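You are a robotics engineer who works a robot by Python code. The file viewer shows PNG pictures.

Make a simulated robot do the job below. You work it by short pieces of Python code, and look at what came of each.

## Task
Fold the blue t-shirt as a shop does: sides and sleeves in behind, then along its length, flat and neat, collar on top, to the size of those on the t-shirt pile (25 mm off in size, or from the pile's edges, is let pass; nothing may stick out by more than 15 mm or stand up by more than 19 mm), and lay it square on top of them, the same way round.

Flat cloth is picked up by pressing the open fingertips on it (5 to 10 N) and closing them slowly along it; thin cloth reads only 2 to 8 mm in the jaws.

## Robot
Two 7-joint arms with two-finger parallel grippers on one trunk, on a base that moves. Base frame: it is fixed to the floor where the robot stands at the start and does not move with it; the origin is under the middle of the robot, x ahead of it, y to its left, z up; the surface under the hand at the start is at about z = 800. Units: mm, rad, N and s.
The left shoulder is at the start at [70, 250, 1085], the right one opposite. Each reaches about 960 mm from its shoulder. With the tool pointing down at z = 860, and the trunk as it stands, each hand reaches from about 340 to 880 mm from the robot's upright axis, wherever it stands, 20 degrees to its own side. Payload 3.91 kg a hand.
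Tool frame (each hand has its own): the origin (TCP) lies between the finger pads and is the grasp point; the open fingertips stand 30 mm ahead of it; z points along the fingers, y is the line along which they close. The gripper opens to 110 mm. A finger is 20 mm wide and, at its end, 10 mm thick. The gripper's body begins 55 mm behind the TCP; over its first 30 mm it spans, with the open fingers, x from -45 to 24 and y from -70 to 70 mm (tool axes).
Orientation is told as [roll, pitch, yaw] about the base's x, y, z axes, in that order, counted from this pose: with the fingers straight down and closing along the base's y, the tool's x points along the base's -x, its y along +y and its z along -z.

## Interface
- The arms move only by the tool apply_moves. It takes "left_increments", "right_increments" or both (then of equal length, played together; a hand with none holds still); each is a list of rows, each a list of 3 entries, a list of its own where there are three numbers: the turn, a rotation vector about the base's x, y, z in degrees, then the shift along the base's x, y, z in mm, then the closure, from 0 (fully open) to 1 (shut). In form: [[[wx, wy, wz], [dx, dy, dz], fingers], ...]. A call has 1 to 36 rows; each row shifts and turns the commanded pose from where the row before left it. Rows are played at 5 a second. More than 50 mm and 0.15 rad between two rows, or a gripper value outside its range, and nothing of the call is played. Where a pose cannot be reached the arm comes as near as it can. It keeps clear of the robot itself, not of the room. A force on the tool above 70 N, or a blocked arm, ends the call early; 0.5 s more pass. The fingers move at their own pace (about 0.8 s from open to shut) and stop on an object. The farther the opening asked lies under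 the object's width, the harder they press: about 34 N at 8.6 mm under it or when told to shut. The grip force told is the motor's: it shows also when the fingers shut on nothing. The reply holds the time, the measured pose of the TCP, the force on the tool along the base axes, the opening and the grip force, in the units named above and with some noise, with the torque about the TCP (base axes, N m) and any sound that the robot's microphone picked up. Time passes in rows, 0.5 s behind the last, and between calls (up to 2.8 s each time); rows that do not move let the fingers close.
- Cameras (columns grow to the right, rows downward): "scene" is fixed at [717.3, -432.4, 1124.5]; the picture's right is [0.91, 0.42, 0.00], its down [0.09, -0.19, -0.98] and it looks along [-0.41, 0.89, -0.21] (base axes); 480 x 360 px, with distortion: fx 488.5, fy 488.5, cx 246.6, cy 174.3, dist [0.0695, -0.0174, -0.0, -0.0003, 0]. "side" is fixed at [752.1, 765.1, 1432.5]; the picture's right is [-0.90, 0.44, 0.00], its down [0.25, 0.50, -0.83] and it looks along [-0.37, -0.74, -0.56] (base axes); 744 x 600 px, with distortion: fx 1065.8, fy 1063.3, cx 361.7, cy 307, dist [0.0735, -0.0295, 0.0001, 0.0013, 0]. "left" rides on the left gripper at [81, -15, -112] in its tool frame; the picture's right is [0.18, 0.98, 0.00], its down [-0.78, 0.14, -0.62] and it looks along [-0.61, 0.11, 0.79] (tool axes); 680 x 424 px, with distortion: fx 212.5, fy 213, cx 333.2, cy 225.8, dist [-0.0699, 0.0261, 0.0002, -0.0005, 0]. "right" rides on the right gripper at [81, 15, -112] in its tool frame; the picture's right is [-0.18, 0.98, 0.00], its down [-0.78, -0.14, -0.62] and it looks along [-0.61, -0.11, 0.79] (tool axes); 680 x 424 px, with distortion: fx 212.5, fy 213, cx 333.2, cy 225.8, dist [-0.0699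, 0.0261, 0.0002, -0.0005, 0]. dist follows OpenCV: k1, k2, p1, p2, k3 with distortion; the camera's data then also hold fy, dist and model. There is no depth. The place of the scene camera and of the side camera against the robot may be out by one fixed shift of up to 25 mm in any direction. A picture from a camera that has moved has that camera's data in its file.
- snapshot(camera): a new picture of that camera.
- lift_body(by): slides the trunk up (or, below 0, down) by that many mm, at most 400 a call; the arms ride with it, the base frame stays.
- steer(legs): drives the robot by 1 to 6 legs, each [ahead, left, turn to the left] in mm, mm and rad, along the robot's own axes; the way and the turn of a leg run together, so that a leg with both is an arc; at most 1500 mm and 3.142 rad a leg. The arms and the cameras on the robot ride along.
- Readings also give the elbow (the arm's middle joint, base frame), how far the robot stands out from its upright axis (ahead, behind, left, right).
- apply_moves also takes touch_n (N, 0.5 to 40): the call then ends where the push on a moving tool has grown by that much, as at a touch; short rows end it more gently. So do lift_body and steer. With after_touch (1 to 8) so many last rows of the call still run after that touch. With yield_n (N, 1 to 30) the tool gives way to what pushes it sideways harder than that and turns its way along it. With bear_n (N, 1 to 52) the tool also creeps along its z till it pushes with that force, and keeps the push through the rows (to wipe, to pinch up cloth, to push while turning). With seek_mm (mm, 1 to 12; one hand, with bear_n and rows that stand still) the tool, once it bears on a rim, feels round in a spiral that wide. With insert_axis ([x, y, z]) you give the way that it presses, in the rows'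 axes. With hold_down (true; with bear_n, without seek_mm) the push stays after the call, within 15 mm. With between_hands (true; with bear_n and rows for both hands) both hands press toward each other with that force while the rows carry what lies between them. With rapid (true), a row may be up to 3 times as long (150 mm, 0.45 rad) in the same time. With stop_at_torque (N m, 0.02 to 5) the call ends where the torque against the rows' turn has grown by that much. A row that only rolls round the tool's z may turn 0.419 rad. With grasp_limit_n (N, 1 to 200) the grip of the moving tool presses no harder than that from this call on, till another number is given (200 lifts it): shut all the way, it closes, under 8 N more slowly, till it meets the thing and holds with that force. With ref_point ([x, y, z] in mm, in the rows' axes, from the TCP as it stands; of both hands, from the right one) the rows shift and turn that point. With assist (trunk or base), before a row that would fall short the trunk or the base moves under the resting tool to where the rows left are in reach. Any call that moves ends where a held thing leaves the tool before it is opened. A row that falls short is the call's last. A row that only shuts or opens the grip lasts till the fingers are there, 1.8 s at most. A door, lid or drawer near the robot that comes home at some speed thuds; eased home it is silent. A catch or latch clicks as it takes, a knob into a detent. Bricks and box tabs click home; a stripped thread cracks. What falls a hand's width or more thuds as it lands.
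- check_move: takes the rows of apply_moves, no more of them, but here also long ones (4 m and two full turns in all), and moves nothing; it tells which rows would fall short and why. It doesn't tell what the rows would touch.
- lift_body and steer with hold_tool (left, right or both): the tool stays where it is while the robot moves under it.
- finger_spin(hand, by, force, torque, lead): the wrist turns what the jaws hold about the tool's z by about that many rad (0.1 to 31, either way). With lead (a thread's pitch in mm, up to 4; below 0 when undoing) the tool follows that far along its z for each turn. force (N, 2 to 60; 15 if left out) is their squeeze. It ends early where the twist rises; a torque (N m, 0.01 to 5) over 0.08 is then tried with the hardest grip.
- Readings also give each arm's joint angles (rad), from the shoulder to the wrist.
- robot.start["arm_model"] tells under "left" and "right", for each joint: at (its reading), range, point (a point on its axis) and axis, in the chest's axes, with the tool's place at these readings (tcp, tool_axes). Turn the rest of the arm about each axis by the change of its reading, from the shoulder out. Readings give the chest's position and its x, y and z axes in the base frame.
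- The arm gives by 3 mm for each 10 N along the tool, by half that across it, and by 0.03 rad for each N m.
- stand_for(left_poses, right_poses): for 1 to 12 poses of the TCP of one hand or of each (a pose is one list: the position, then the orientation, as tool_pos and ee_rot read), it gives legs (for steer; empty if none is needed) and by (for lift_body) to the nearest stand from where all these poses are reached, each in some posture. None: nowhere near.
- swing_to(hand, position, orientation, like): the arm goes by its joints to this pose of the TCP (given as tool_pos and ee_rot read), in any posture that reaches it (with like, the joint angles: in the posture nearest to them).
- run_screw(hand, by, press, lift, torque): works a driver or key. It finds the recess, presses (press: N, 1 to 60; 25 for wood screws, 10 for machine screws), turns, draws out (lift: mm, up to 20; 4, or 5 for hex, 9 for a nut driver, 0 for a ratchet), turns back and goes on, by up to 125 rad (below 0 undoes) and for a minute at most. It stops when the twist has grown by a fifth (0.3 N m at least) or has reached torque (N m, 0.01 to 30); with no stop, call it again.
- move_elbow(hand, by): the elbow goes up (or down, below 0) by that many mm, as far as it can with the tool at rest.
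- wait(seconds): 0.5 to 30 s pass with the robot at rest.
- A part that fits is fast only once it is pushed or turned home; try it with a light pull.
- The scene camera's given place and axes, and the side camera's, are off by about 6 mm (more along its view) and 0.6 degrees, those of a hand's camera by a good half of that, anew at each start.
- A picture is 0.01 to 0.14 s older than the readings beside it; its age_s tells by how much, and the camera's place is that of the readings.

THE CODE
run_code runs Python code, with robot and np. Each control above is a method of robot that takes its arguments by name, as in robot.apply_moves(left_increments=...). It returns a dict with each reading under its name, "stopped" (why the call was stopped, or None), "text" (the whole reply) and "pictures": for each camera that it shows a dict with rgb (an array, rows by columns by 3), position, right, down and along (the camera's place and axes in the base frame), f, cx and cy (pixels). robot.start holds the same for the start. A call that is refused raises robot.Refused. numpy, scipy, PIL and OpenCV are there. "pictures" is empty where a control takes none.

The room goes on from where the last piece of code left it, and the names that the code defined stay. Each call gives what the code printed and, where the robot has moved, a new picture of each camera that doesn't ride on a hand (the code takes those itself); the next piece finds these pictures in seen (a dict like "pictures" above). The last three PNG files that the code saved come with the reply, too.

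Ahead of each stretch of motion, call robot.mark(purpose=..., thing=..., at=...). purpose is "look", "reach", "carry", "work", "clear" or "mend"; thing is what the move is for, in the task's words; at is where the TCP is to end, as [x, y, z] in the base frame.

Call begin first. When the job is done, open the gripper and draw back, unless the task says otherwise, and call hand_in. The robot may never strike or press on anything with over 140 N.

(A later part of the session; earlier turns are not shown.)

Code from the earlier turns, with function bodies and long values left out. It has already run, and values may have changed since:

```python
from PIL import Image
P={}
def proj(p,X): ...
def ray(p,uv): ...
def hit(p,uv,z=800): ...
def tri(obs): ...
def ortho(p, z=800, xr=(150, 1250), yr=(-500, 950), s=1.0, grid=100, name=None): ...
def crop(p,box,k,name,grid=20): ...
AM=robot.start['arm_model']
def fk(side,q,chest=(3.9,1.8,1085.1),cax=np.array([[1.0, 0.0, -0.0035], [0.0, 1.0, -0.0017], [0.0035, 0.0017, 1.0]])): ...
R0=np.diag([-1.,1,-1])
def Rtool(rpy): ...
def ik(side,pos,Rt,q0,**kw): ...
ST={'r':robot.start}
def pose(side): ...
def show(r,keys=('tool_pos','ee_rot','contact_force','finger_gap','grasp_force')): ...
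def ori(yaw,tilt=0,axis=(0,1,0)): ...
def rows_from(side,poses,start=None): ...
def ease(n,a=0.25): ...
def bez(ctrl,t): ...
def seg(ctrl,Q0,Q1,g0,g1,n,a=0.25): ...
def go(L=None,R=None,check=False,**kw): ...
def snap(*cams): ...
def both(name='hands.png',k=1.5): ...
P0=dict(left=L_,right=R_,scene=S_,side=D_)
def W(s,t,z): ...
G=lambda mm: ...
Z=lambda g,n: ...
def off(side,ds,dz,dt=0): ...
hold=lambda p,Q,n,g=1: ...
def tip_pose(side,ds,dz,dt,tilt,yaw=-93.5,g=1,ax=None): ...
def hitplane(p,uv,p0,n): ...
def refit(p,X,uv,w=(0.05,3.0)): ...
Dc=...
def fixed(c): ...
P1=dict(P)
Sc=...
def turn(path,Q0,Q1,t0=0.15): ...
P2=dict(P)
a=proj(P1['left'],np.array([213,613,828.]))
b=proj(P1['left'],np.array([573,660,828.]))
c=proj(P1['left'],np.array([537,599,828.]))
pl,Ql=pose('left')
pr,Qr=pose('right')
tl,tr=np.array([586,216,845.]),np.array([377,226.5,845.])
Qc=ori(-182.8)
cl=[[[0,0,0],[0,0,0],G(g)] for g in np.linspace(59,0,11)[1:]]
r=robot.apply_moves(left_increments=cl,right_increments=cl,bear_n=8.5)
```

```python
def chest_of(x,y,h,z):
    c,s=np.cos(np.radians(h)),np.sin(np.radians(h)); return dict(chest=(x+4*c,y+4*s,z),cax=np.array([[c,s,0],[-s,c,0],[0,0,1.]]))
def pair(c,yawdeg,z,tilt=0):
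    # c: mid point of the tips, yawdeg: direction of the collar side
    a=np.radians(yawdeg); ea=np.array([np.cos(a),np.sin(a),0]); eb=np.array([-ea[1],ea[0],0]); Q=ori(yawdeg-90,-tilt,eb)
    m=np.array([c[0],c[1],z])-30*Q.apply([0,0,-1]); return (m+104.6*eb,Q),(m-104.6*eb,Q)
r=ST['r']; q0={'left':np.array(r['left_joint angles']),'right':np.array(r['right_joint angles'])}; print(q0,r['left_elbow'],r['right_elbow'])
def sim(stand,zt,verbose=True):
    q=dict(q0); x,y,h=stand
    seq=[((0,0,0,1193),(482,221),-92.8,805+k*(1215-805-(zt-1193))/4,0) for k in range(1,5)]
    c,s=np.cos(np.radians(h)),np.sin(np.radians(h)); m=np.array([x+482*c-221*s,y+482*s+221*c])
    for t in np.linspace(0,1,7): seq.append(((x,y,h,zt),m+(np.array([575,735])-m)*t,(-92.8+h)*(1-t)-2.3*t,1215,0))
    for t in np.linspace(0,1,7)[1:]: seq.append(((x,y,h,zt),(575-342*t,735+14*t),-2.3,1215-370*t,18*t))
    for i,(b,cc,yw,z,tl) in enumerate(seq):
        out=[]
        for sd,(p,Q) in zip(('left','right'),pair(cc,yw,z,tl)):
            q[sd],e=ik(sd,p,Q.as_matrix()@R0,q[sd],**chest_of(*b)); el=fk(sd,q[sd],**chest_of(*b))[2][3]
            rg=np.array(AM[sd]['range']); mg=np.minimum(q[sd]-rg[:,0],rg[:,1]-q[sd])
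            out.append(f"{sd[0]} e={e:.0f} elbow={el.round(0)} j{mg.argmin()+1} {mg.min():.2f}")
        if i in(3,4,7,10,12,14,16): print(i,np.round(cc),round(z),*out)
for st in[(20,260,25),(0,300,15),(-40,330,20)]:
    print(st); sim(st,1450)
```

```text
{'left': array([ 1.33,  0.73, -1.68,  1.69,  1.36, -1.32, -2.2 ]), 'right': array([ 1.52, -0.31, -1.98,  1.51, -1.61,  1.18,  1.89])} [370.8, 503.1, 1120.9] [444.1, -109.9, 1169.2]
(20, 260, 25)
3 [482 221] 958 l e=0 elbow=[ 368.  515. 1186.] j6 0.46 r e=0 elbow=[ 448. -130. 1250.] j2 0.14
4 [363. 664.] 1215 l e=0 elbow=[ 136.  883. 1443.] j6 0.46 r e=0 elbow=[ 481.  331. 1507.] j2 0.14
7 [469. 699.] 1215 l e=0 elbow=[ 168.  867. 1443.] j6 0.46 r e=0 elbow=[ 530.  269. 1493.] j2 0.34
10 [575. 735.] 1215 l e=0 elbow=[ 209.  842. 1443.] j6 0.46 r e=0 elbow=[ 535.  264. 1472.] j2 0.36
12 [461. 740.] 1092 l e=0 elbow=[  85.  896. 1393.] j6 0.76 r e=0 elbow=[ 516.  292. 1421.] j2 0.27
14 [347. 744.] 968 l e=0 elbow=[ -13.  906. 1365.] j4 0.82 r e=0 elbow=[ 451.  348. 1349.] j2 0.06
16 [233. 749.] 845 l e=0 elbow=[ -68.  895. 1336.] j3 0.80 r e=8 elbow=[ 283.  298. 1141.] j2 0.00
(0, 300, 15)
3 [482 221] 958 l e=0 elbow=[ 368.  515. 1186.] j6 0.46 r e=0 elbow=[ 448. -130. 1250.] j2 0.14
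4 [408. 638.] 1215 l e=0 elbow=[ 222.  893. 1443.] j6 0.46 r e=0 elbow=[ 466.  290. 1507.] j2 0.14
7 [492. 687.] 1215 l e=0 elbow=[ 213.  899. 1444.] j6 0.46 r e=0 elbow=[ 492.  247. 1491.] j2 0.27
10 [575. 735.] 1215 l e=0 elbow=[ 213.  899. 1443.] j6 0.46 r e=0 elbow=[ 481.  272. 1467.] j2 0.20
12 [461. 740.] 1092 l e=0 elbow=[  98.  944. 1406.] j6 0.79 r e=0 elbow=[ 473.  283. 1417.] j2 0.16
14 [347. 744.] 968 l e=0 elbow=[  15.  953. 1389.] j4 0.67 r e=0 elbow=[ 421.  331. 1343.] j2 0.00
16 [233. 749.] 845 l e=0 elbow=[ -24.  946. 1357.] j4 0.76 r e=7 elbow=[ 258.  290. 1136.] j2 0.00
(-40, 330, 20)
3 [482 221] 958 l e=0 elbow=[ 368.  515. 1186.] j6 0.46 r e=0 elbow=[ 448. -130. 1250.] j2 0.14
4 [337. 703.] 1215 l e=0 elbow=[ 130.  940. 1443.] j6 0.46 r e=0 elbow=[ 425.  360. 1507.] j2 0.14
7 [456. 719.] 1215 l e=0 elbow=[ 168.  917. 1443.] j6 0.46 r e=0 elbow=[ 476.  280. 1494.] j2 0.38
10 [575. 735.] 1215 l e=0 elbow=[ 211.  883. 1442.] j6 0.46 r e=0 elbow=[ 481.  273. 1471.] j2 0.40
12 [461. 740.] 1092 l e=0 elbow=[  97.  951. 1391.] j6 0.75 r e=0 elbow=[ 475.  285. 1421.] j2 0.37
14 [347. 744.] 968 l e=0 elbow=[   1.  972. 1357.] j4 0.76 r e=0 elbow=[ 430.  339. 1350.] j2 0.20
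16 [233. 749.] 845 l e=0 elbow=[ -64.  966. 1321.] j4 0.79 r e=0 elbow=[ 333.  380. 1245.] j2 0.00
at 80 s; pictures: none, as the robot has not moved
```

```python
for st,zt in[((-30,300,30),1450),((-20,320,35),1450),((-50,350,30),1450)]:
    print(st); sim(st,zt)
```

```text
(-30, 300, 30)
3 [482 221] 958 l e=0 elbow=[ 368.  515. 1186.] j6 0.46 r e=0 elbow=[ 448. -130. 1250.] j2 0.14
4 [277. 732.] 1215 l e=0 elbow=[  31.  931. 1443.] j6 0.46 r e=0 elbow=[ 423.  411. 1507.] j2 0.14
7 [426. 734.] 1215 l e=0 elbow=[ 118.  890. 1442.] j6 0.46 r e=0 elbow=[ 506.  307. 1497.] j2 0.48
10 [575. 735.] 1215 l e=0 elbow=[ 210.  812. 1442.] j6 0.45 r e=0 elbow=[ 528.  265. 1477.] j6 0.56
12 [461. 740.] 1092 l e=0 elbow=[  83.  903. 1383.] j6 0.73 r e=0 elbow=[ 515.  294. 1426.] j2 0.52
14 [347. 744.] 968 l e=0 elbow=[ -23.  927. 1337.] j3 0.89 r e=0 elbow=[ 463.  356. 1352.] j2 0.31
16 [233. 749.] 845 l e=0 elbow=[-102.  920. 1299.] j3 0.84 r e=0 elbow=[ 355.  407. 1259.] j2 0.05
(-20, 320, 35)
3 [482 221] 958 l e=0 elbow=[ 368.  515. 1186.] j6 0.46 r e=0 elbow=[ 448. -130. 1250.] j2 0.14
4 [248. 777.] 1215 l e=0 elbow=[ -14.  953. 1443.] j6 0.46 r e=0 elbow=[ 421.  470. 1507.] j2 0.14
7 [412. 756.] 1215 l e=0 elbow=[  99.  908. 1442.] j6 0.45 r e=0 elbow=[ 531.  344. 1502.] j2 0.56
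10 [575. 735.] 1215 l e=0 elbow=[ 210.  811. 1442.] j6 0.45 r e=0 elbow=[ 566.  263. 1485.] j6 0.58
12 [461. 740.] 1092 l e=0 elbow=[  84.  909. 1379.] j6 0.72 r e=0 elbow=[ 552.  306. 1432.] j3 0.67
14 [347. 744.] 968 l e=0 elbow=[ -25.  936. 1328.] j3 0.88 r e=0 elbow=[ 498.  379. 1351.] j2 0.44
16 [233. 749.] 845 l e=0 elbow=[-112.  928. 1285.] j3 0.83 r e=0 elbow=[ 389.  435. 1255.] j2 0.16
(-50, 350, 30)
3 [482 221] 958 l e=0 elbow=[ 368.  515. 1186.] j6 0.46 r e=0 elbow=[ 448. -130. 1250.] j2 0.14
4 [257. 782.] 1215 l e=0 elbow=[  11.  981. 1443.] j6 0.46 r e=0 elbow=[ 403.  461. 1507.] j2 0.14
7 [416. 759.] 1215 l e=0 elbow=[ 111.  931. 1442.] j6 0.45 r e=0 elbow=[ 498.  333. 1500.] j2 0.54
10 [575. 735.] 1215 l e=0 elbow=[ 209.  838. 1442.] j6 0.45 r e=0 elbow=[ 523.  266. 1481.] j6 0.57
12 [461. 740.] 1092 l e=0 elbow=[  90.  938. 1380.] j6 0.72 r e=0 elbow=[ 516.  295. 1430.] j2 0.65
14 [347. 744.] 968 l e=0 elbow=[ -14.  969. 1330.] j3 0.87 r e=0 elbow=[ 472.  361. 1351.] j2 0.45
16 [233. 749.] 845 l e=0 elbow=[-100.  964. 1285.] j3 0.83 r e=0 elbow=[ 376.  421. 1254.] j2 0.19
at 80 s; pictures: none, as the robot has not moved
```

```python
pl,Ql=pose('left');pr,Qr=pose('right')
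robot.mark(purpose='work',thing='blue t-shirt, fold along its length',at=[587,215,1250])
Lp=hold(pl,Ql,2)+seg([pl,pl+[1,0,140]],Ql,Qc,1,1,8); Rp=hold(pr,Qr,2)+seg([pr,pr+[-1,0,140]],Qr,Qc,1,1,8)
r=go(Lp,Rp)
if r['stopped'] is None and min(r['left_finger_gap'],r['right_finger_gap'])>3:
    r=robot.lift_body(by=275); ST['r']=r; show(r); print(r['chest position'])
snap('left','right')
Image.fromarray(np.vstack([P['left']['rgb'],P['right']['rgb']])).resize((1224,1526),Image.BICUBIC).save('hands.png')
```

```text
stopped None t 82.1
left tool_pos=[586.9, 215.9, 971.5] ee_rot=[-0.004, -0.002, 3.095] contact_force=[-0.5, 0.5, -0.9] finger_gap=3.4 grasp_force=34.5
right tool_pos=[376.3, 225.7, 972.0] ee_rot=[0.0, 0.0, 3.089] contact_force=[-0.1, 0.6, -1.1] finger_gap=6.8 grasp_force=3.5
stopped None t 86.6
left tool_pos=[587.6, 216.5, 1244.8] ee_rot=[-0.004, -0.002, 3.095] contact_force=[-0.4, 0.1, -0.5] finger_gap=3.4 grasp_force=34.2
right tool_pos=[377.3, 226.9, 1245.9] ee_rot=[0.0, 0.0, 3.089] contact_force=[0.0, 0.7, -0.5] finger_gap=6.8 grasp_force=3.8
[6.3, 3.1, 1475.8]
at 88 s; pictures: scene, side, hands.png
```

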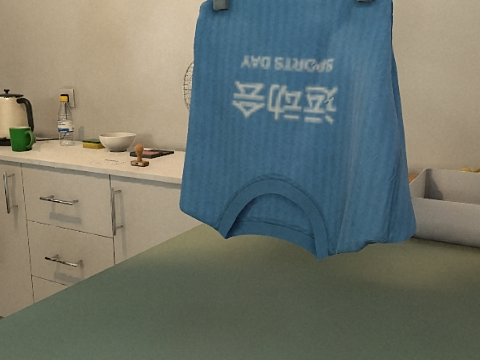

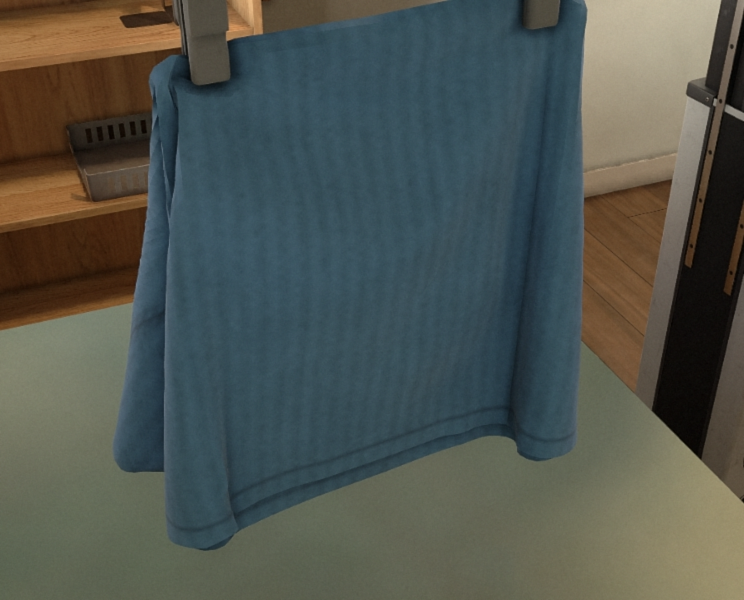

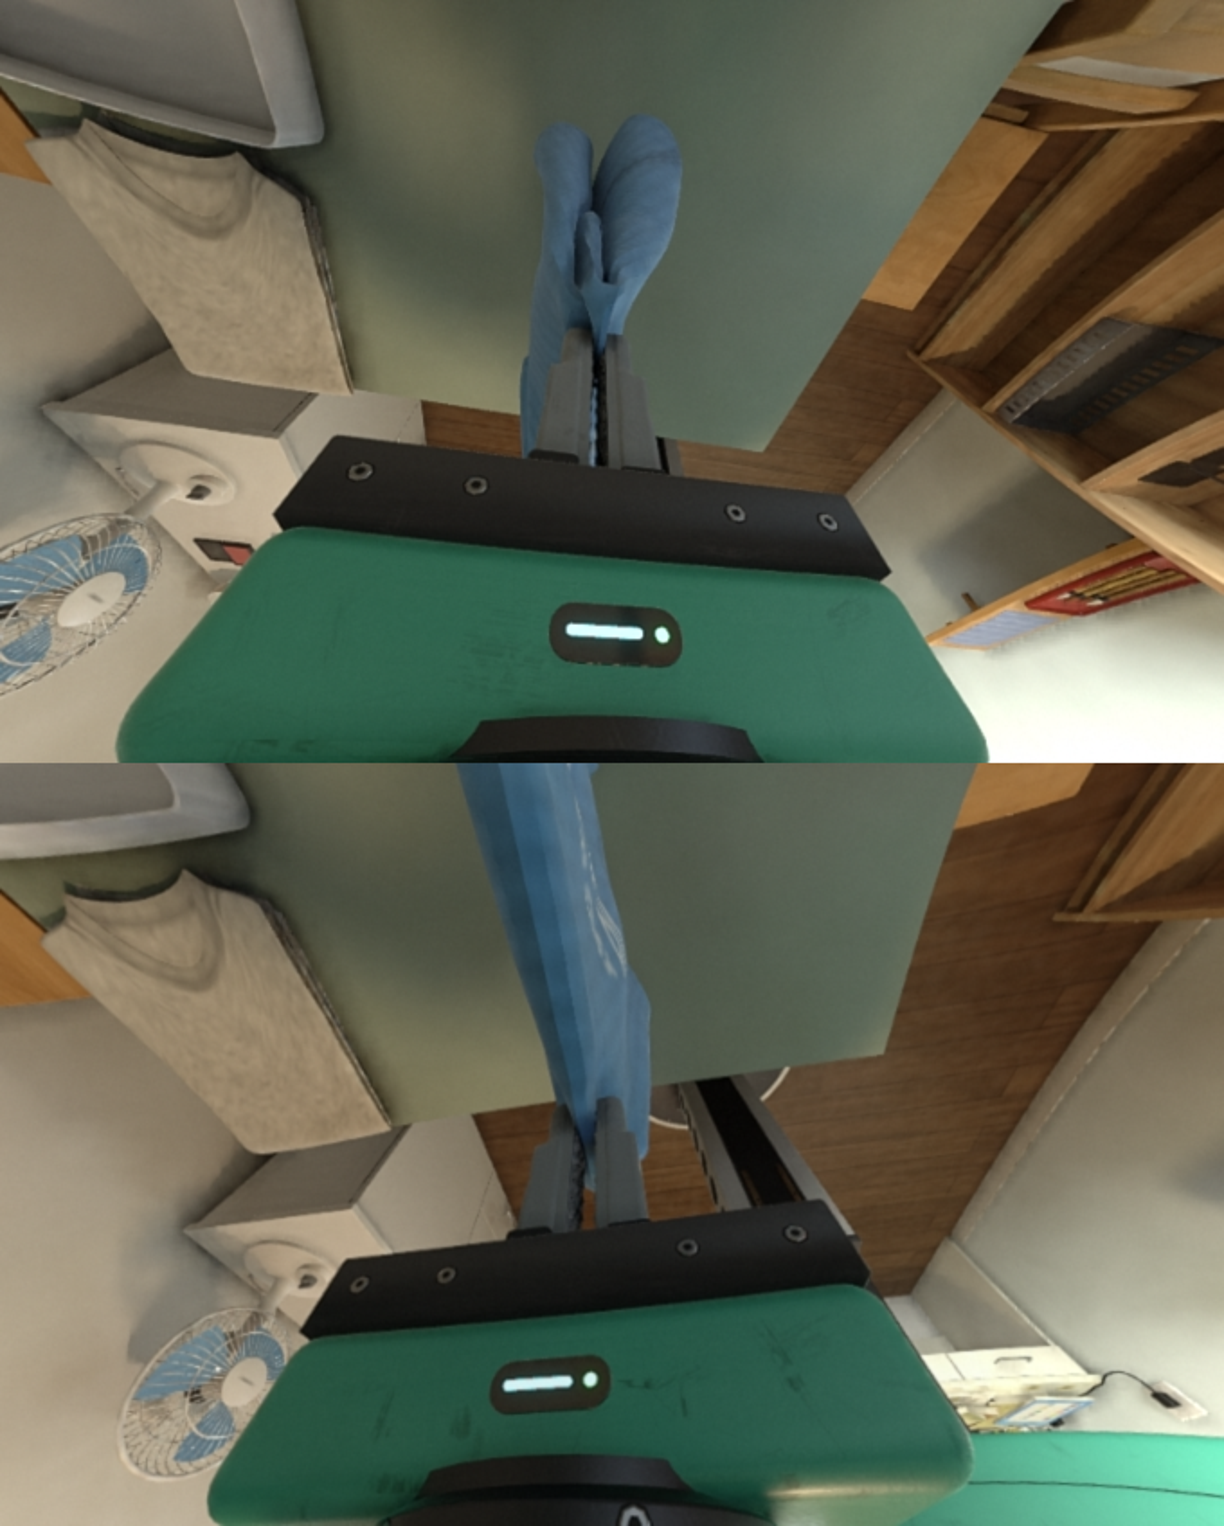

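```python
snap('scene','side'); P3=dict(P)
Ll,Rr=P3['left'],P3['right']; lp=lambda u,v:(Ll,(u/1.8,v/1.8)); rp=lambda u,v:(Rr,(u/1.8,(v-763)/1.8))
print('fan hub',tri([lp(92,600),rp(245,1382),(Sc,(209,91))]))
print('fan foot',tri([lp(198,490),rp(308,1281),(Sc,(212,153))]))
print('cab front',tri([lp(279,436),rp(354,1204),(Sc,(222,183))])); print('cab back',tri([lp(42,407),rp(184,1229),(Sc,(281,160))]))
print('pile NR',tri([lp(347,394),rp(385,1130),(P1['left'],a)])); print('pile NL',tri([lp(187,372),rp(247,1151),(Sc,(285,173.5))]))
print('pile tipR',tri([lp(238,152),rp(185,869),(P1['left'],b),(P0['left'],(404,190.5))])); print('pile tipL',tri([lp(84,120),rp(64,882),(P0['left'],(474,204))]))
print('pile shL',tri([lp(27,142),rp(44,938),(P0['left'],(516,199))])); print('pile shR',tri([lp(300,199),rp(259,902),(P0['left'],(381,168))]))
n=np.array([np.sin(np.radians(2.8)),np.cos(np.radians(2.8)),0]); m=np.array([482.5,221.7,1215]); e=np.array([n[1],-n[0],0])
for dy in(-20,-40):
  for uv in[(180,207),(225,238),(320,258),(415,232),(195,40),(391,20)]:
    X=hitplane(Sc,uv,m+dy*n,n); print(dy,uv,round((X-m)@e),round(X[2]))
for dy in(20,40):
  for uv in[(166,530),(576,445),(380,475)]:
    X=hitplane(Dc,uv,m+dy*n,n); print(dy,uv,round((X-m)@e),round(X[2]))
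crop(P['scene'],(160,0,440,270),4,'a.png',grid=0); crop(P['left'],(270,40,400,220),6,'b.png',grid=0); crop(P['side'],(90,0,620,570),2,'c.png',grid=0)
```

```text
fan hub (array([ -84.7 ,  999.07, 1067.59]), [np.float64(3.937463758818938), np.float64(7.173389777444985), np.float64(6.705266410423552)])
fan foot (array([ -80.63, 1014.59,  851.39]), [np.float64(8.517295025946607), np.float64(6.869237556192301), np.float64(2.234068724573118)])
cab front (array([ 62.81, 817.89, 800.12]), [np.float64(5.967392899679631), np.float64(2.273777414980074), np.float64(3.751518361191155)])
cab back (array([  90.97, 1227.36,  805.46]), [np.float64(6.235078478084448), np.float64(6.07719101293795), np.float64(1.991770179885257)])
pile NR (array([224.35, 615.55, 839.49]), [np.float64(8.666028394372752), np.float64(5.715898562231361), np.float64(5.575380694473184)])
pile NL (array([237.81, 886.55, 833.26]), [np.float64(4.208376929569375), np.float64(5.2268225099751575), np.float64(3.630552238507347)])
pile tipR (array([578.17, 659.31, 818.44]), [np.float64(2.23402195881852), np.float64(4.952418158362961), np.float64(1.9546454545539802), np.float64(5.846020284228097)])
pile tipL (array([584.34, 806.69, 816.22]), [np.float64(3.872664160848014), np.float64(4.749583585041932), np.float64(3.4442036111338266)])
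pile shL (array([550.  , 871.79, 827.33]), [np.float64(0.14717806941318753), np.float64(1.3130947792108982), np.float64(1.4596604830601816)])
pile shR (array([536.76, 594.07, 833.01]), [np.float64(3.6299257155254794), np.float64(5.961495460374703), np.float64(2.6403337927147397)])
-20 (180, 207) -182 914
-20 (225, 238) -98 874
-20 (320, 258) 58 869
-20 (415, 232) 183 928
-20 (195, 40) -144 1175
-20 (391, 20) 138 1189
-40 (180, 207) -167 921
-40 (225, 238) -86 882
-40 (320, 258) 65 877
-40 (415, 232) 186 934
-40 (195, 40) -131 1173
-40 (391, 20) 142 1187
20 (166, 530) 168 912
20 (576, 445) -161 869
20 (380, 475) 11 902
40 (166, 530) 171 932
40 (576, 445) -145 891
40 (380, 475) 20 922
at 88 s; pictures: a.png, b.png, c.png
```

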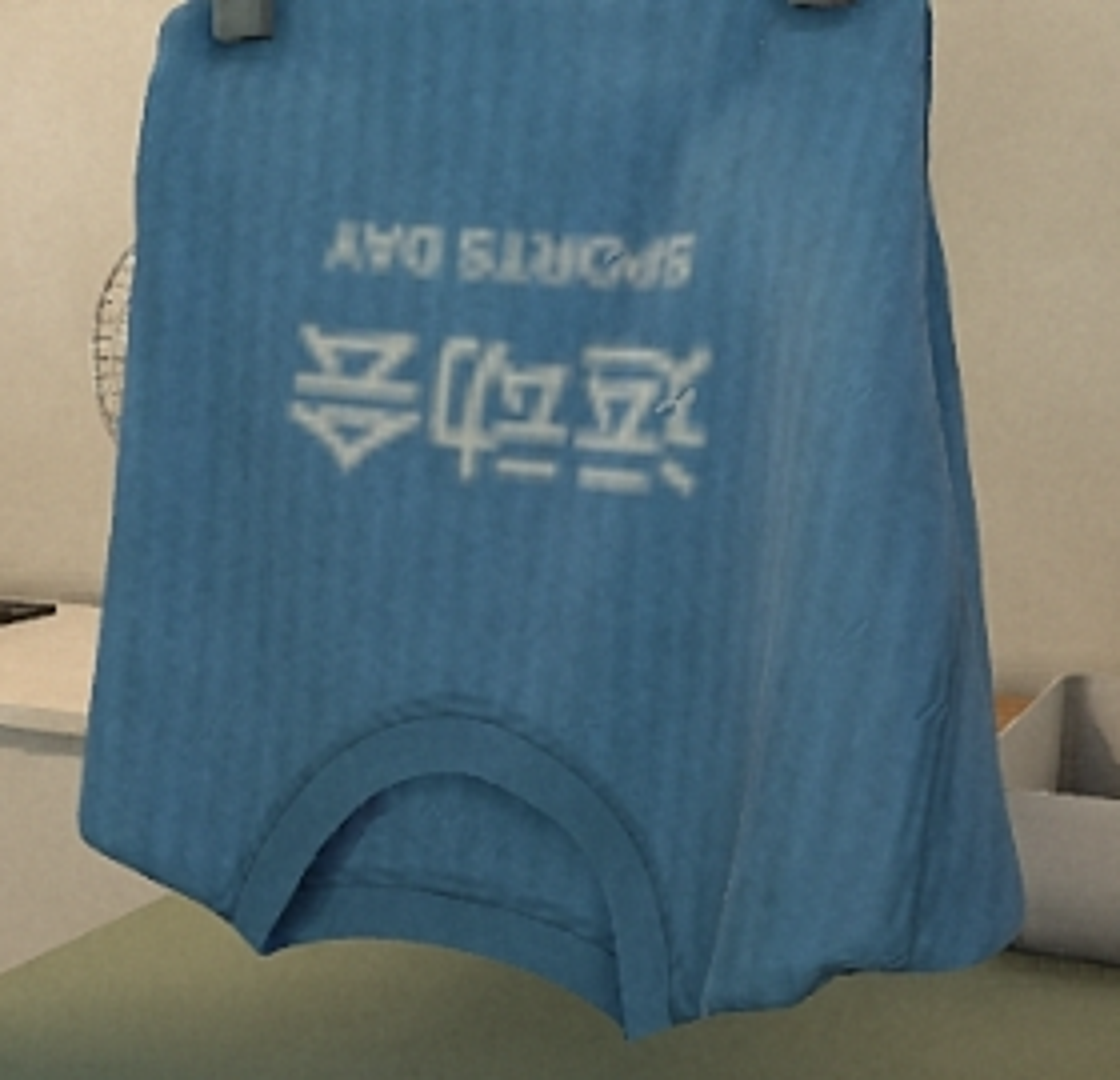

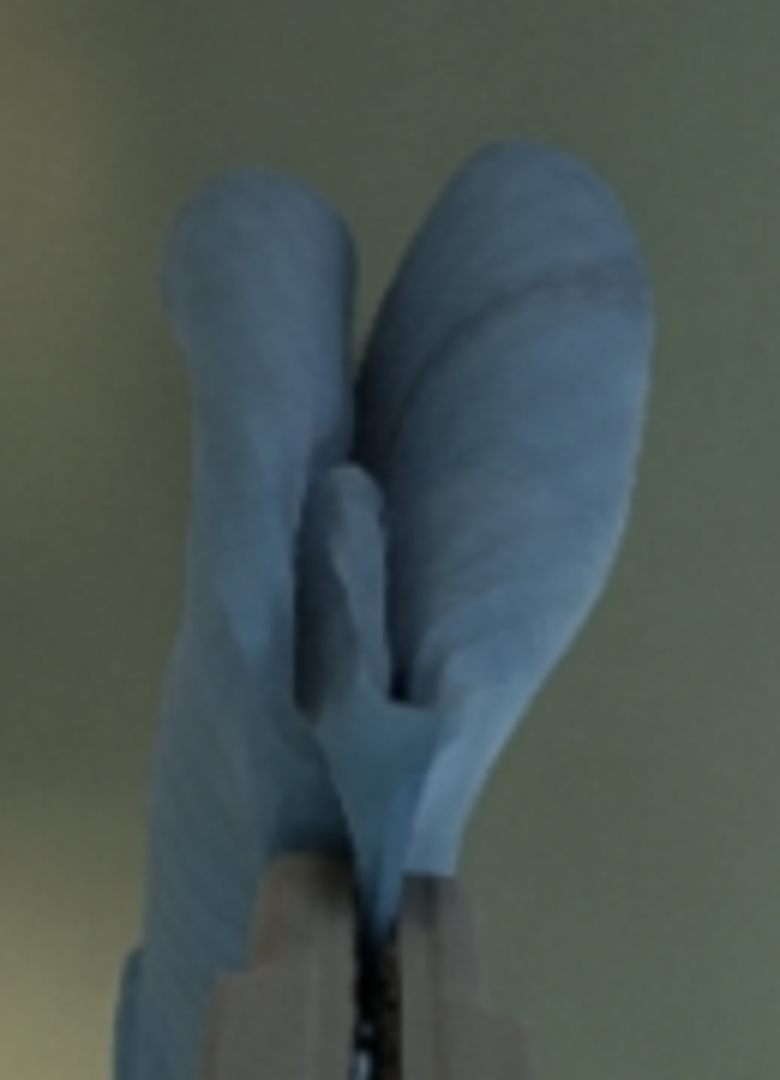

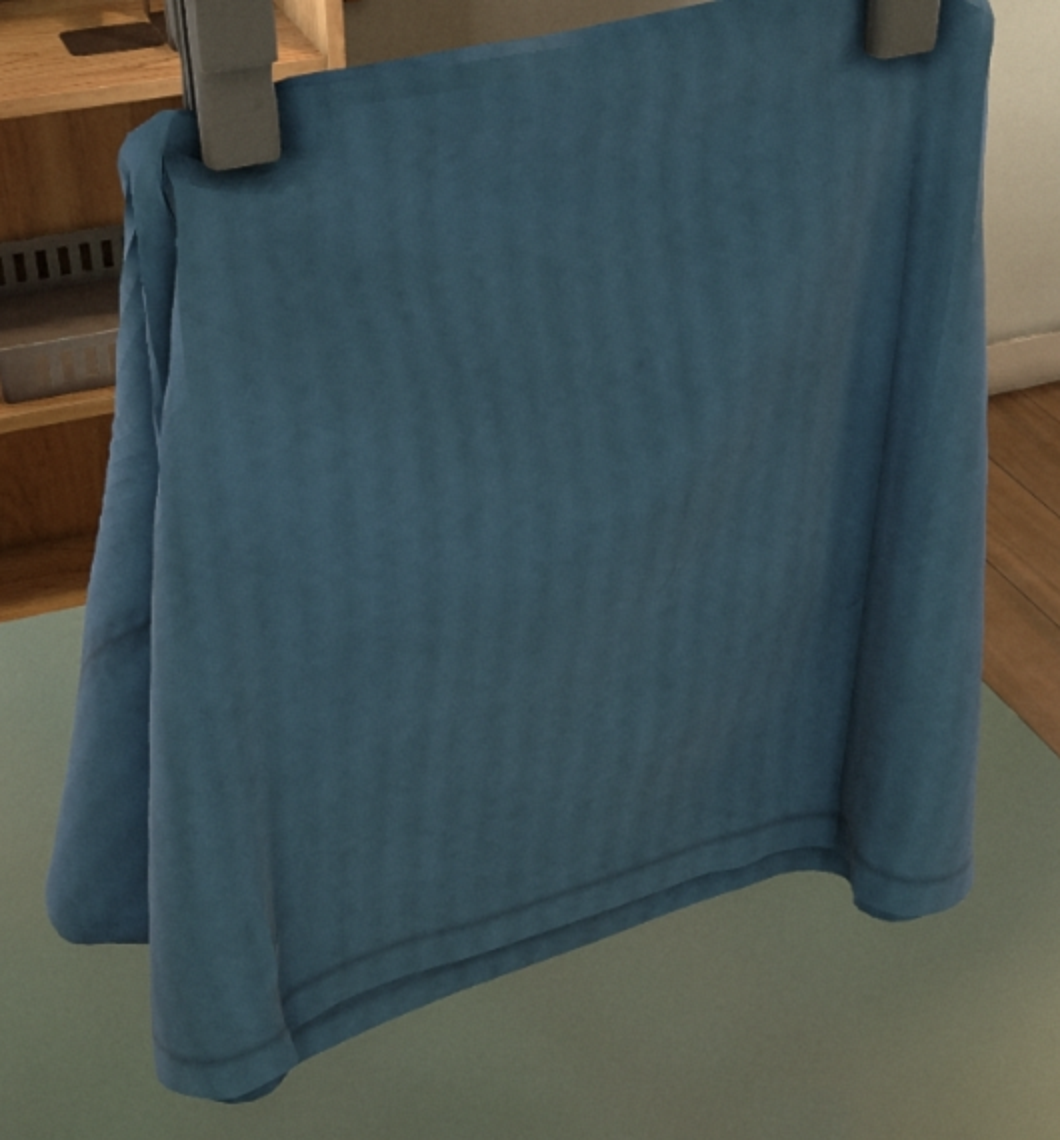

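```python
for z in(0,450,750): print(z,hit(P1['left'],(127/1.95,420/1.95),z),hit(P1['left'],(0,402/1.95),z),hit(P1['left'],(0,475/1.95),z))
print('table edge',[hit(Rr,(u/1.8,(v-763)/1.8),802) for u,v in[(885,1053),(650,1086),(400,1126)]],hit(Ll,(765/1.8,452/1.8),802),hit(Ll,(425/1.8,401/1.8),802))
print('floor',[hit(Rr,(u/1.8,(v-763)/1.8),0) for u,v in[(912,1297),(950,1240),(520,1220),(472,1114)]])
ortho(P1['left'],z=0,xr=(-1500,400),yr=(-800,900),s=0.5,grid=200,name='a.png')
ortho(Rr,z=0,xr=(-1500,400),yr=(-900,900),s=0.5,grid=200,name='b.png')
```

```text
0 [-1413.09  -457.48     0.  ] [-1742.26  -427.47     0.  ] [-2030.01  -808.96     0.  ]
450 [-728.91  -52.16  450.  ] [-933.47  -33.51  450.  ] [-1112.29  -270.58   450.  ]
750 [-272.8   218.06  750.  ] [-394.28  229.13  750.  ] [-500.48   88.34  750.  ]
table edge [array([ 153.43, -171.59,  802.  ]), array([178.04, 192.08, 802.  ]), array([204.85, 621.92, 802.  ])] [ 165.25 -182.22  802.  ] [206.98 492.74 802.  ]
floor [array([-2057.88, -1272.09,     0.  ]), array([-1508.32, -1328.16,     0.  ]), array([-800.91,  919.4 ,    0.  ]), array([-179.04,  894.56,    0.  ])]
at 88 s; pictures: a.png, b.png
```

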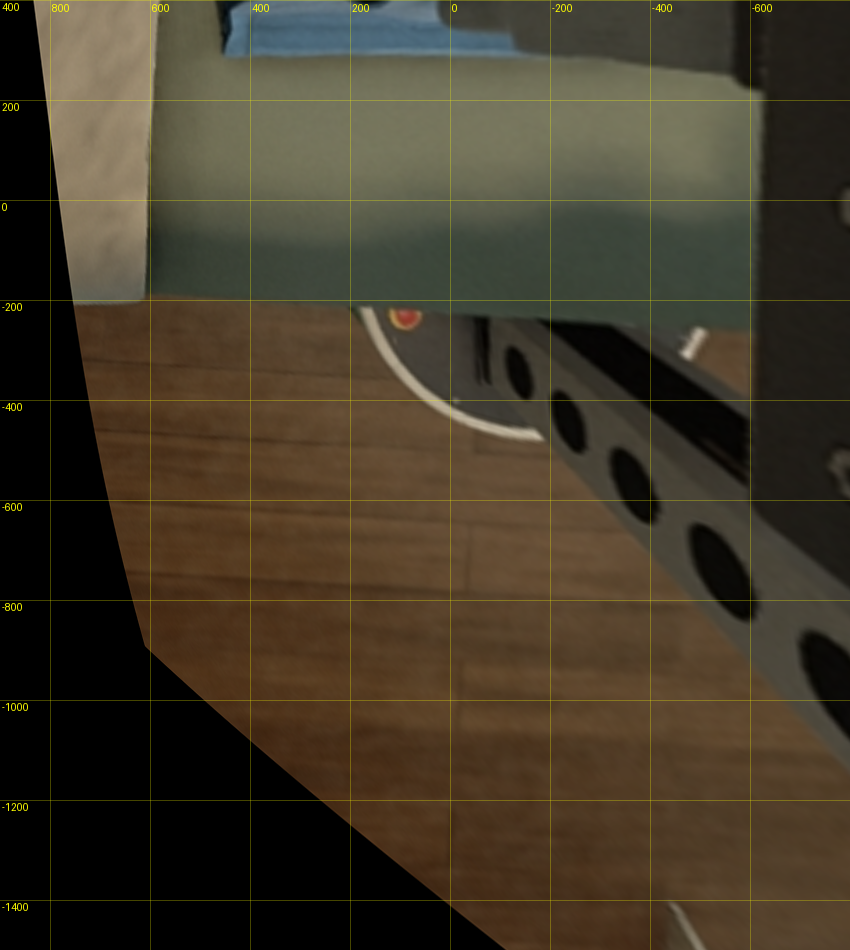

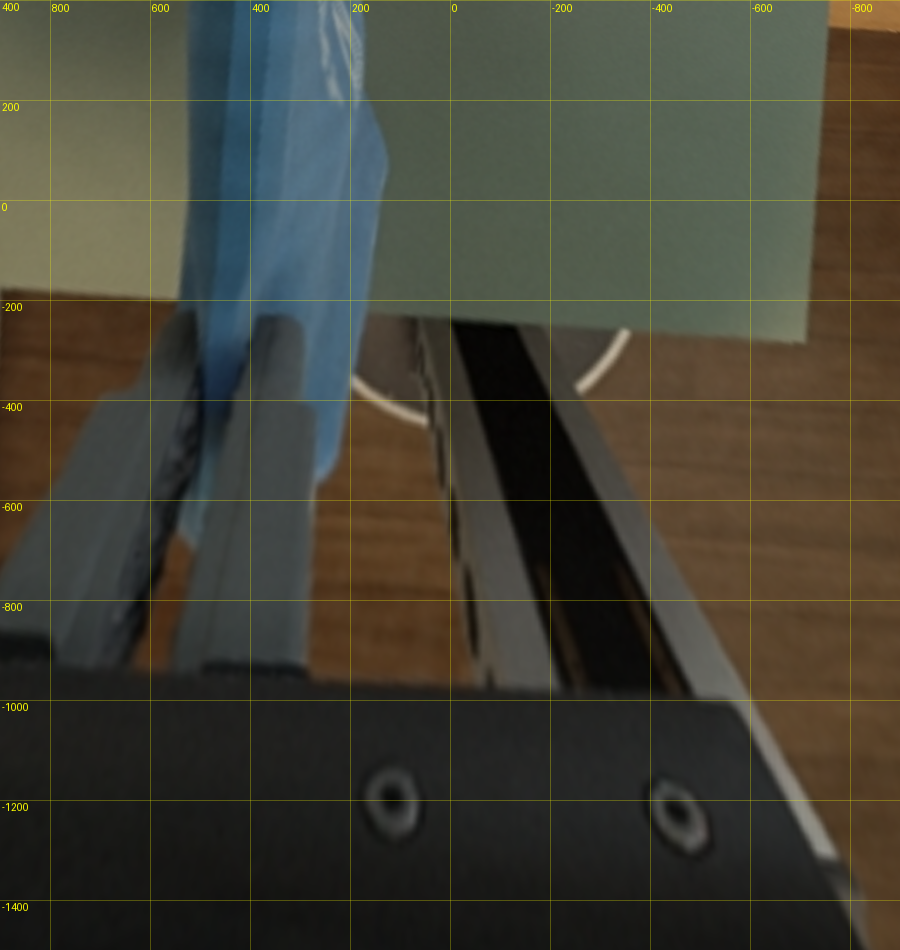

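```python
def cam_from(side,pos,rpy):
    p0=P0[side]; s=robot.start; Ra=Rtool(s[side+'_ee_rot']); Rb=Rtool(rpy); T=Rb@Ra.T
    q=dict(p0); q['position']=np.array(pos)+T@(p0['position']-np.array(s[side+'_tool_pos']))
    for k in('right','down','along'): q[k]=T@p0[k]
    return q
c58=cam_from('left',[387.0,532.5,1044.7],[-0.173,-0.004,-1.625])
print('panel tip',tri([(P1['left'],(127/1.95,420/1.95)),(c58,(246/1.95,392/1.95))]),'chair leg',hit(c58,(180/1.95,260/1.95),0))
print(proj(Rr,np.array([-400,200,750.]))*1.8+[0,763],proj(Dc,np.array([-273,218,750.])))
# arms' part of the carry, checked in the present base frame
pl,Ql=pose('left');pr,Qr=pose('right'); c0=(pl+pr)/2; print(np.linalg.norm(pl-pr))
def pair2(c,yawdeg,z,half,tilt=0,g=1):
    a=np.radians(yawdeg); ea=np.array([np.cos(a),np.sin(a),0]); eb=np.array([-ea[1],ea[0],0]); Q=ori(yawdeg-90,-tilt,eb)
    m=np.array([c[0],c[1],z])-30*Q.apply([0,0,-1]); return (m+half*eb,Q,g),(m-half*eb,Q,g)
pp=[pair2(c0[:2]+(np.array([305,25])-c0[:2])*t,-92.8+89.1*t,1215,105.2) for t in ease(16)]
go([p[0] for p in pp],[p[1] for p in pp],check=True)
```

```text
panel tip (array([-1482.55,  -496.33,   -45.37]), [np.float64(2.0009360905130515), np.float64(2.000936090512965)]) chair leg [-1372.24    78.39     0.  ]
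[ 677.97 1276.76] [1005.79  347.3 ]
210.5598727203263
left hand would fall short: row 15 (row 15: joint 4 at its end (1 is at the shoulder); short by 4.0 mm and 0.017 rad; the last pose is in reach with the trunk moved by -200.0 mm; with assist the robot looks for a place from which the rows are in reach)
at 88 s; pictures: scene, side
```

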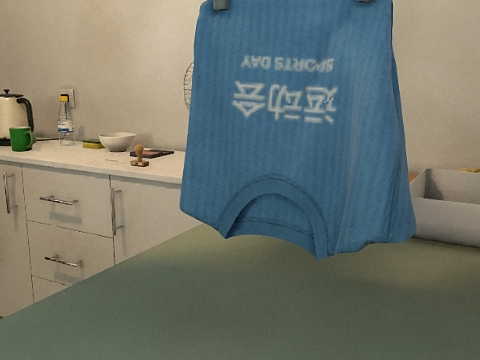

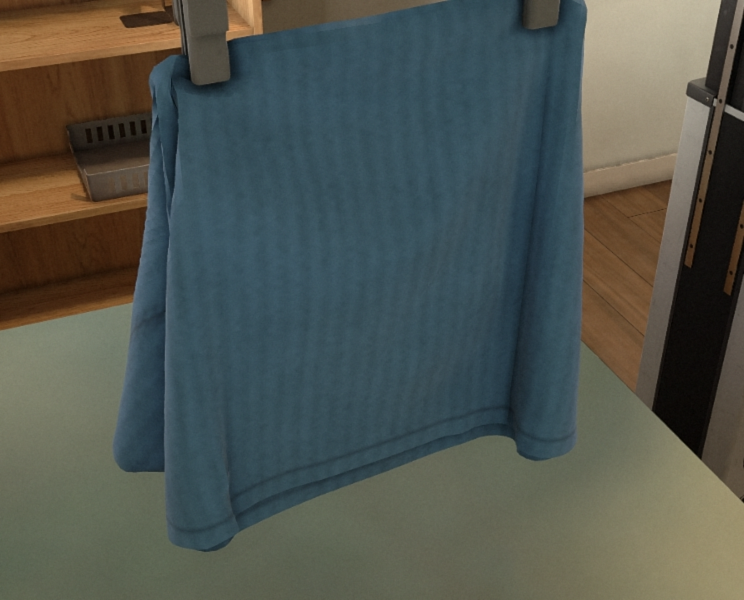

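```python
robot.mark(purpose='mend',thing='blue t-shirt, lay it face down to redo the slipped sides',at=[125,130,1080])
r=robot.steer(legs=[[-235,0,0]]); ST['r']=r; show(r); print(r['robot x, y, heading'])
pl,Ql=pose('left');pr,Qr=pose('right'); c0=(pl+pr)/2; d=pl-pr; y0=np.degrees(np.arctan2(d[1],d[0]))-90; print(c0,y0)
pp=[pair2(c0[:2]+(np.array([115,30])-c0[:2])*t,y0+(-3.4-y0)*t,c0[2]-30-15*t,105.2) for t in ease(16)]
Lp,Rp=[p[0] for p in pp],[p[1] for p in pp]
t=robot.check_move(left_increments=rows_from('left',Lp),right_increments=rows_from('right',Rp))['text']; print(t)
if 'every row' in t:
    r=go(Lp,Rp)
    if r['stopped'] is None:
        r=robot.lift_body(by=-150); ST['r']=r; show(r); print(r['chest position'])
    both()
```

```text
stopped None t 90.2
left tool_pos=[346.6, 213.6, 1247.5] ee_rot=[-0.003, 0.001, 3.088] contact_force=[-0.1, 0.2, -0.5] finger_gap=3.4 grasp_force=34.3
right tool_pos=[136.3, 225.3, 1247.8] ee_rot=[0.003, -0.002, 3.084] contact_force=[0.1, 0.4, -0.5] finger_gap=6.8 grasp_force=4.0
[-241.1, 6.0, -0.006]
[ 241.45  219.45 1247.65] -93.1843569255365
every row is in reach
stopped None t 94.9
left tool_pos=[122.3, 134.5, 1231.2] ee_rot=[-0.002, 0.0, -1.632] contact_force=[-0.1, -0.4, -0.9] finger_gap=3.4 grasp_force=33.9
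right tool_pos=[110.4, -75.5, 1232.5] ee_rot=[0.0, -0.005, -1.633] contact_force=[0.1, 1.0, -0.4] finger_gap=4.6 grasp_force=33.9
stopped None t 97.5
left tool_pos=[122.6, 135.1, 1081.8] ee_rot=[-0.002, 0.0, -1.632] contact_force=[-0.2, -0.2, -0.4] finger_gap=3.4 grasp_force=34.0
right tool_pos=[110.0, -75.5, 1082.5] ee_rot=[0.0, -0.005, -1.633] contact_force=[0.2, 0.9, -0.6] finger_gap=4.6 grasp_force=33.8
[-234.9, 1.2, 1327.1]
at 99 s; pictures: scene, side, hands.png
```

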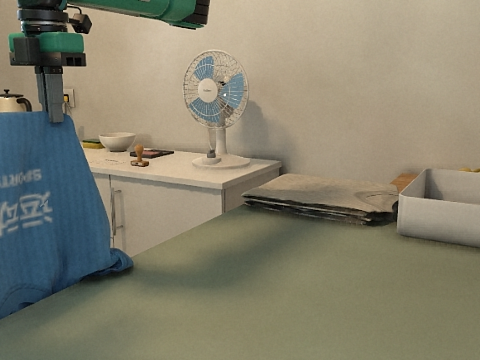

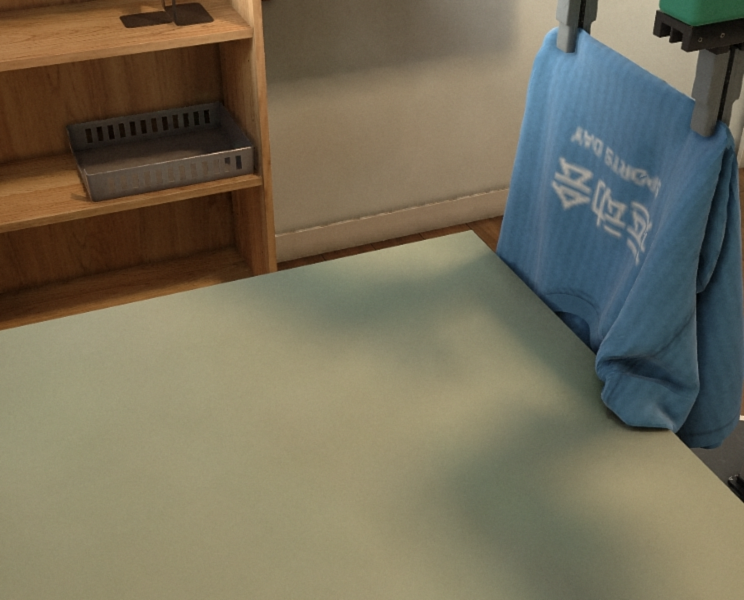

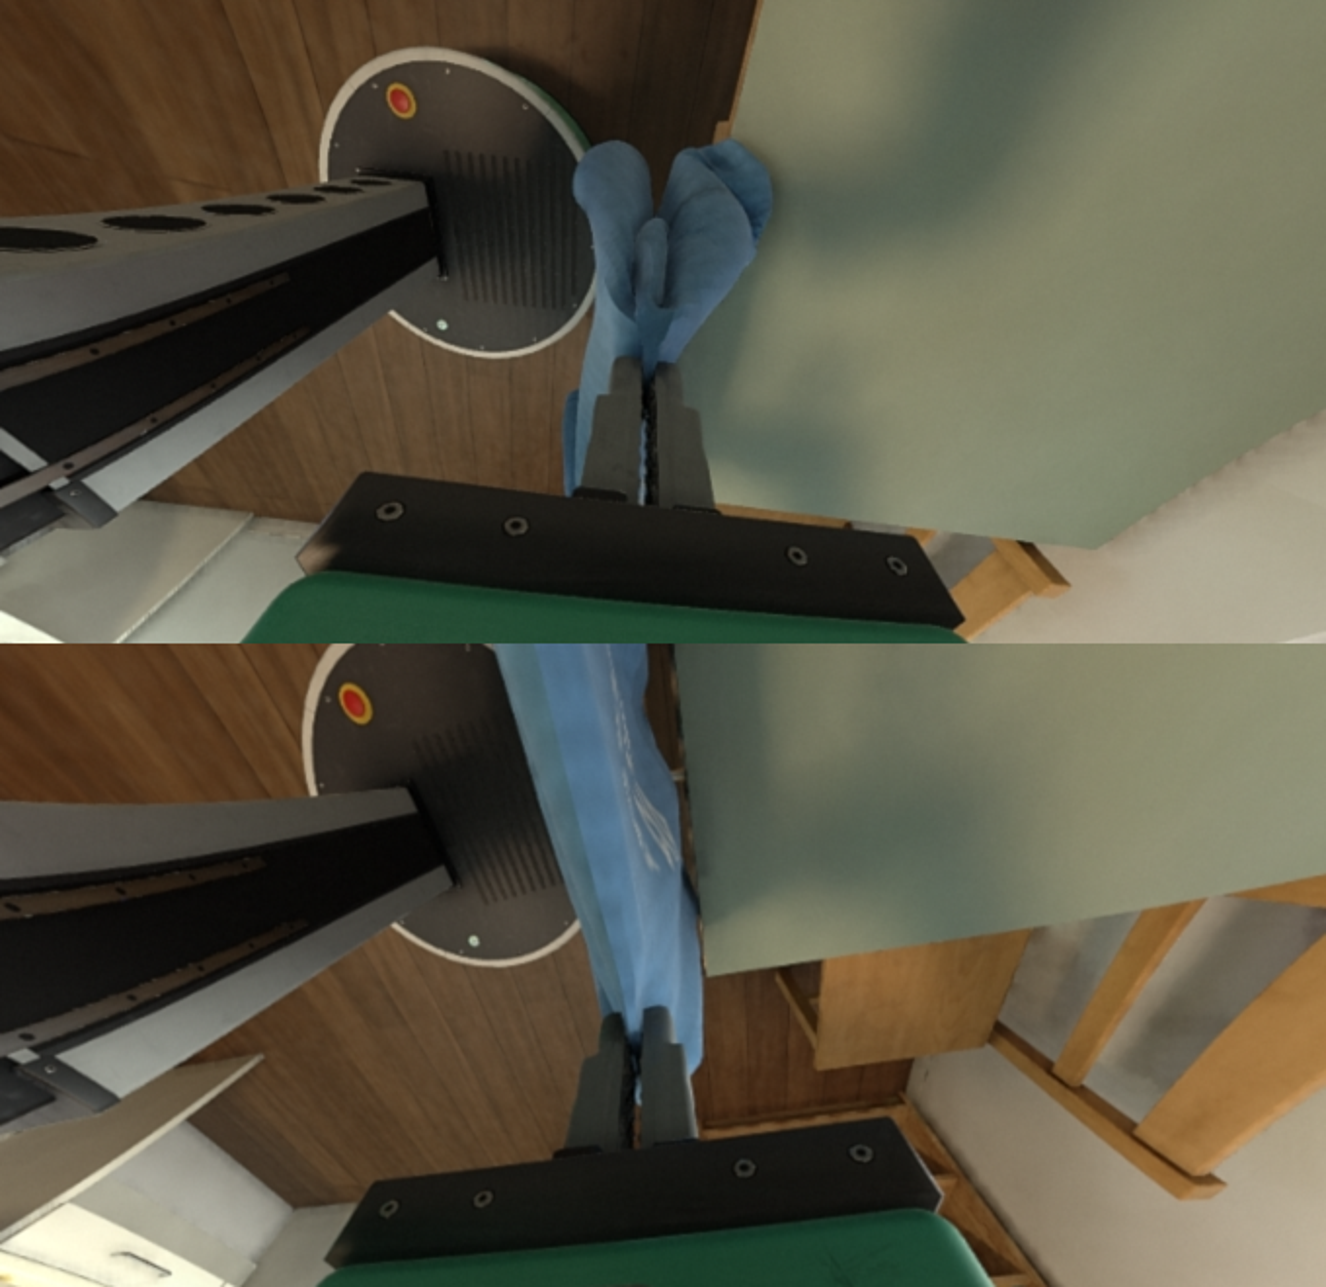

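```python
def cp(x,z,tilt,g=1,half=105.2): return pair2((x,30-(x-116)*np.tan(np.radians(3.4))),-3.4,z,half,tilt,g)
pp=[cp(116-50*t,1052+4*t,-14*t) for t in ease(5)]
Lp,Rp=[p[0] for p in pp],[p[1] for p in pp]
t=robot.check_move(left_increments=rows_from('left',Lp),right_increments=rows_from('right',Rp))['text']; print(t)
if 'every row' in t:
    r=go(Lp,Rp); both()
```

```text
every row is in reach
stopped None t 100.1
left tool_pos=[79.7, 138.1, 1084.9] ee_rot=[-0.246, -0.005, -1.628] contact_force=[-0.1, -0.5, -0.9] finger_gap=3.4 grasp_force=34.0
right tool_pos=[67.5, -71.6, 1085.0] ee_rot=[-0.243, 0.003, -1.623] contact_force=[0.3, 1.1, -0.5] finger_gap=4.6 grasp_force=34.1
at 101 s; pictures: scene, side, hands.png
```

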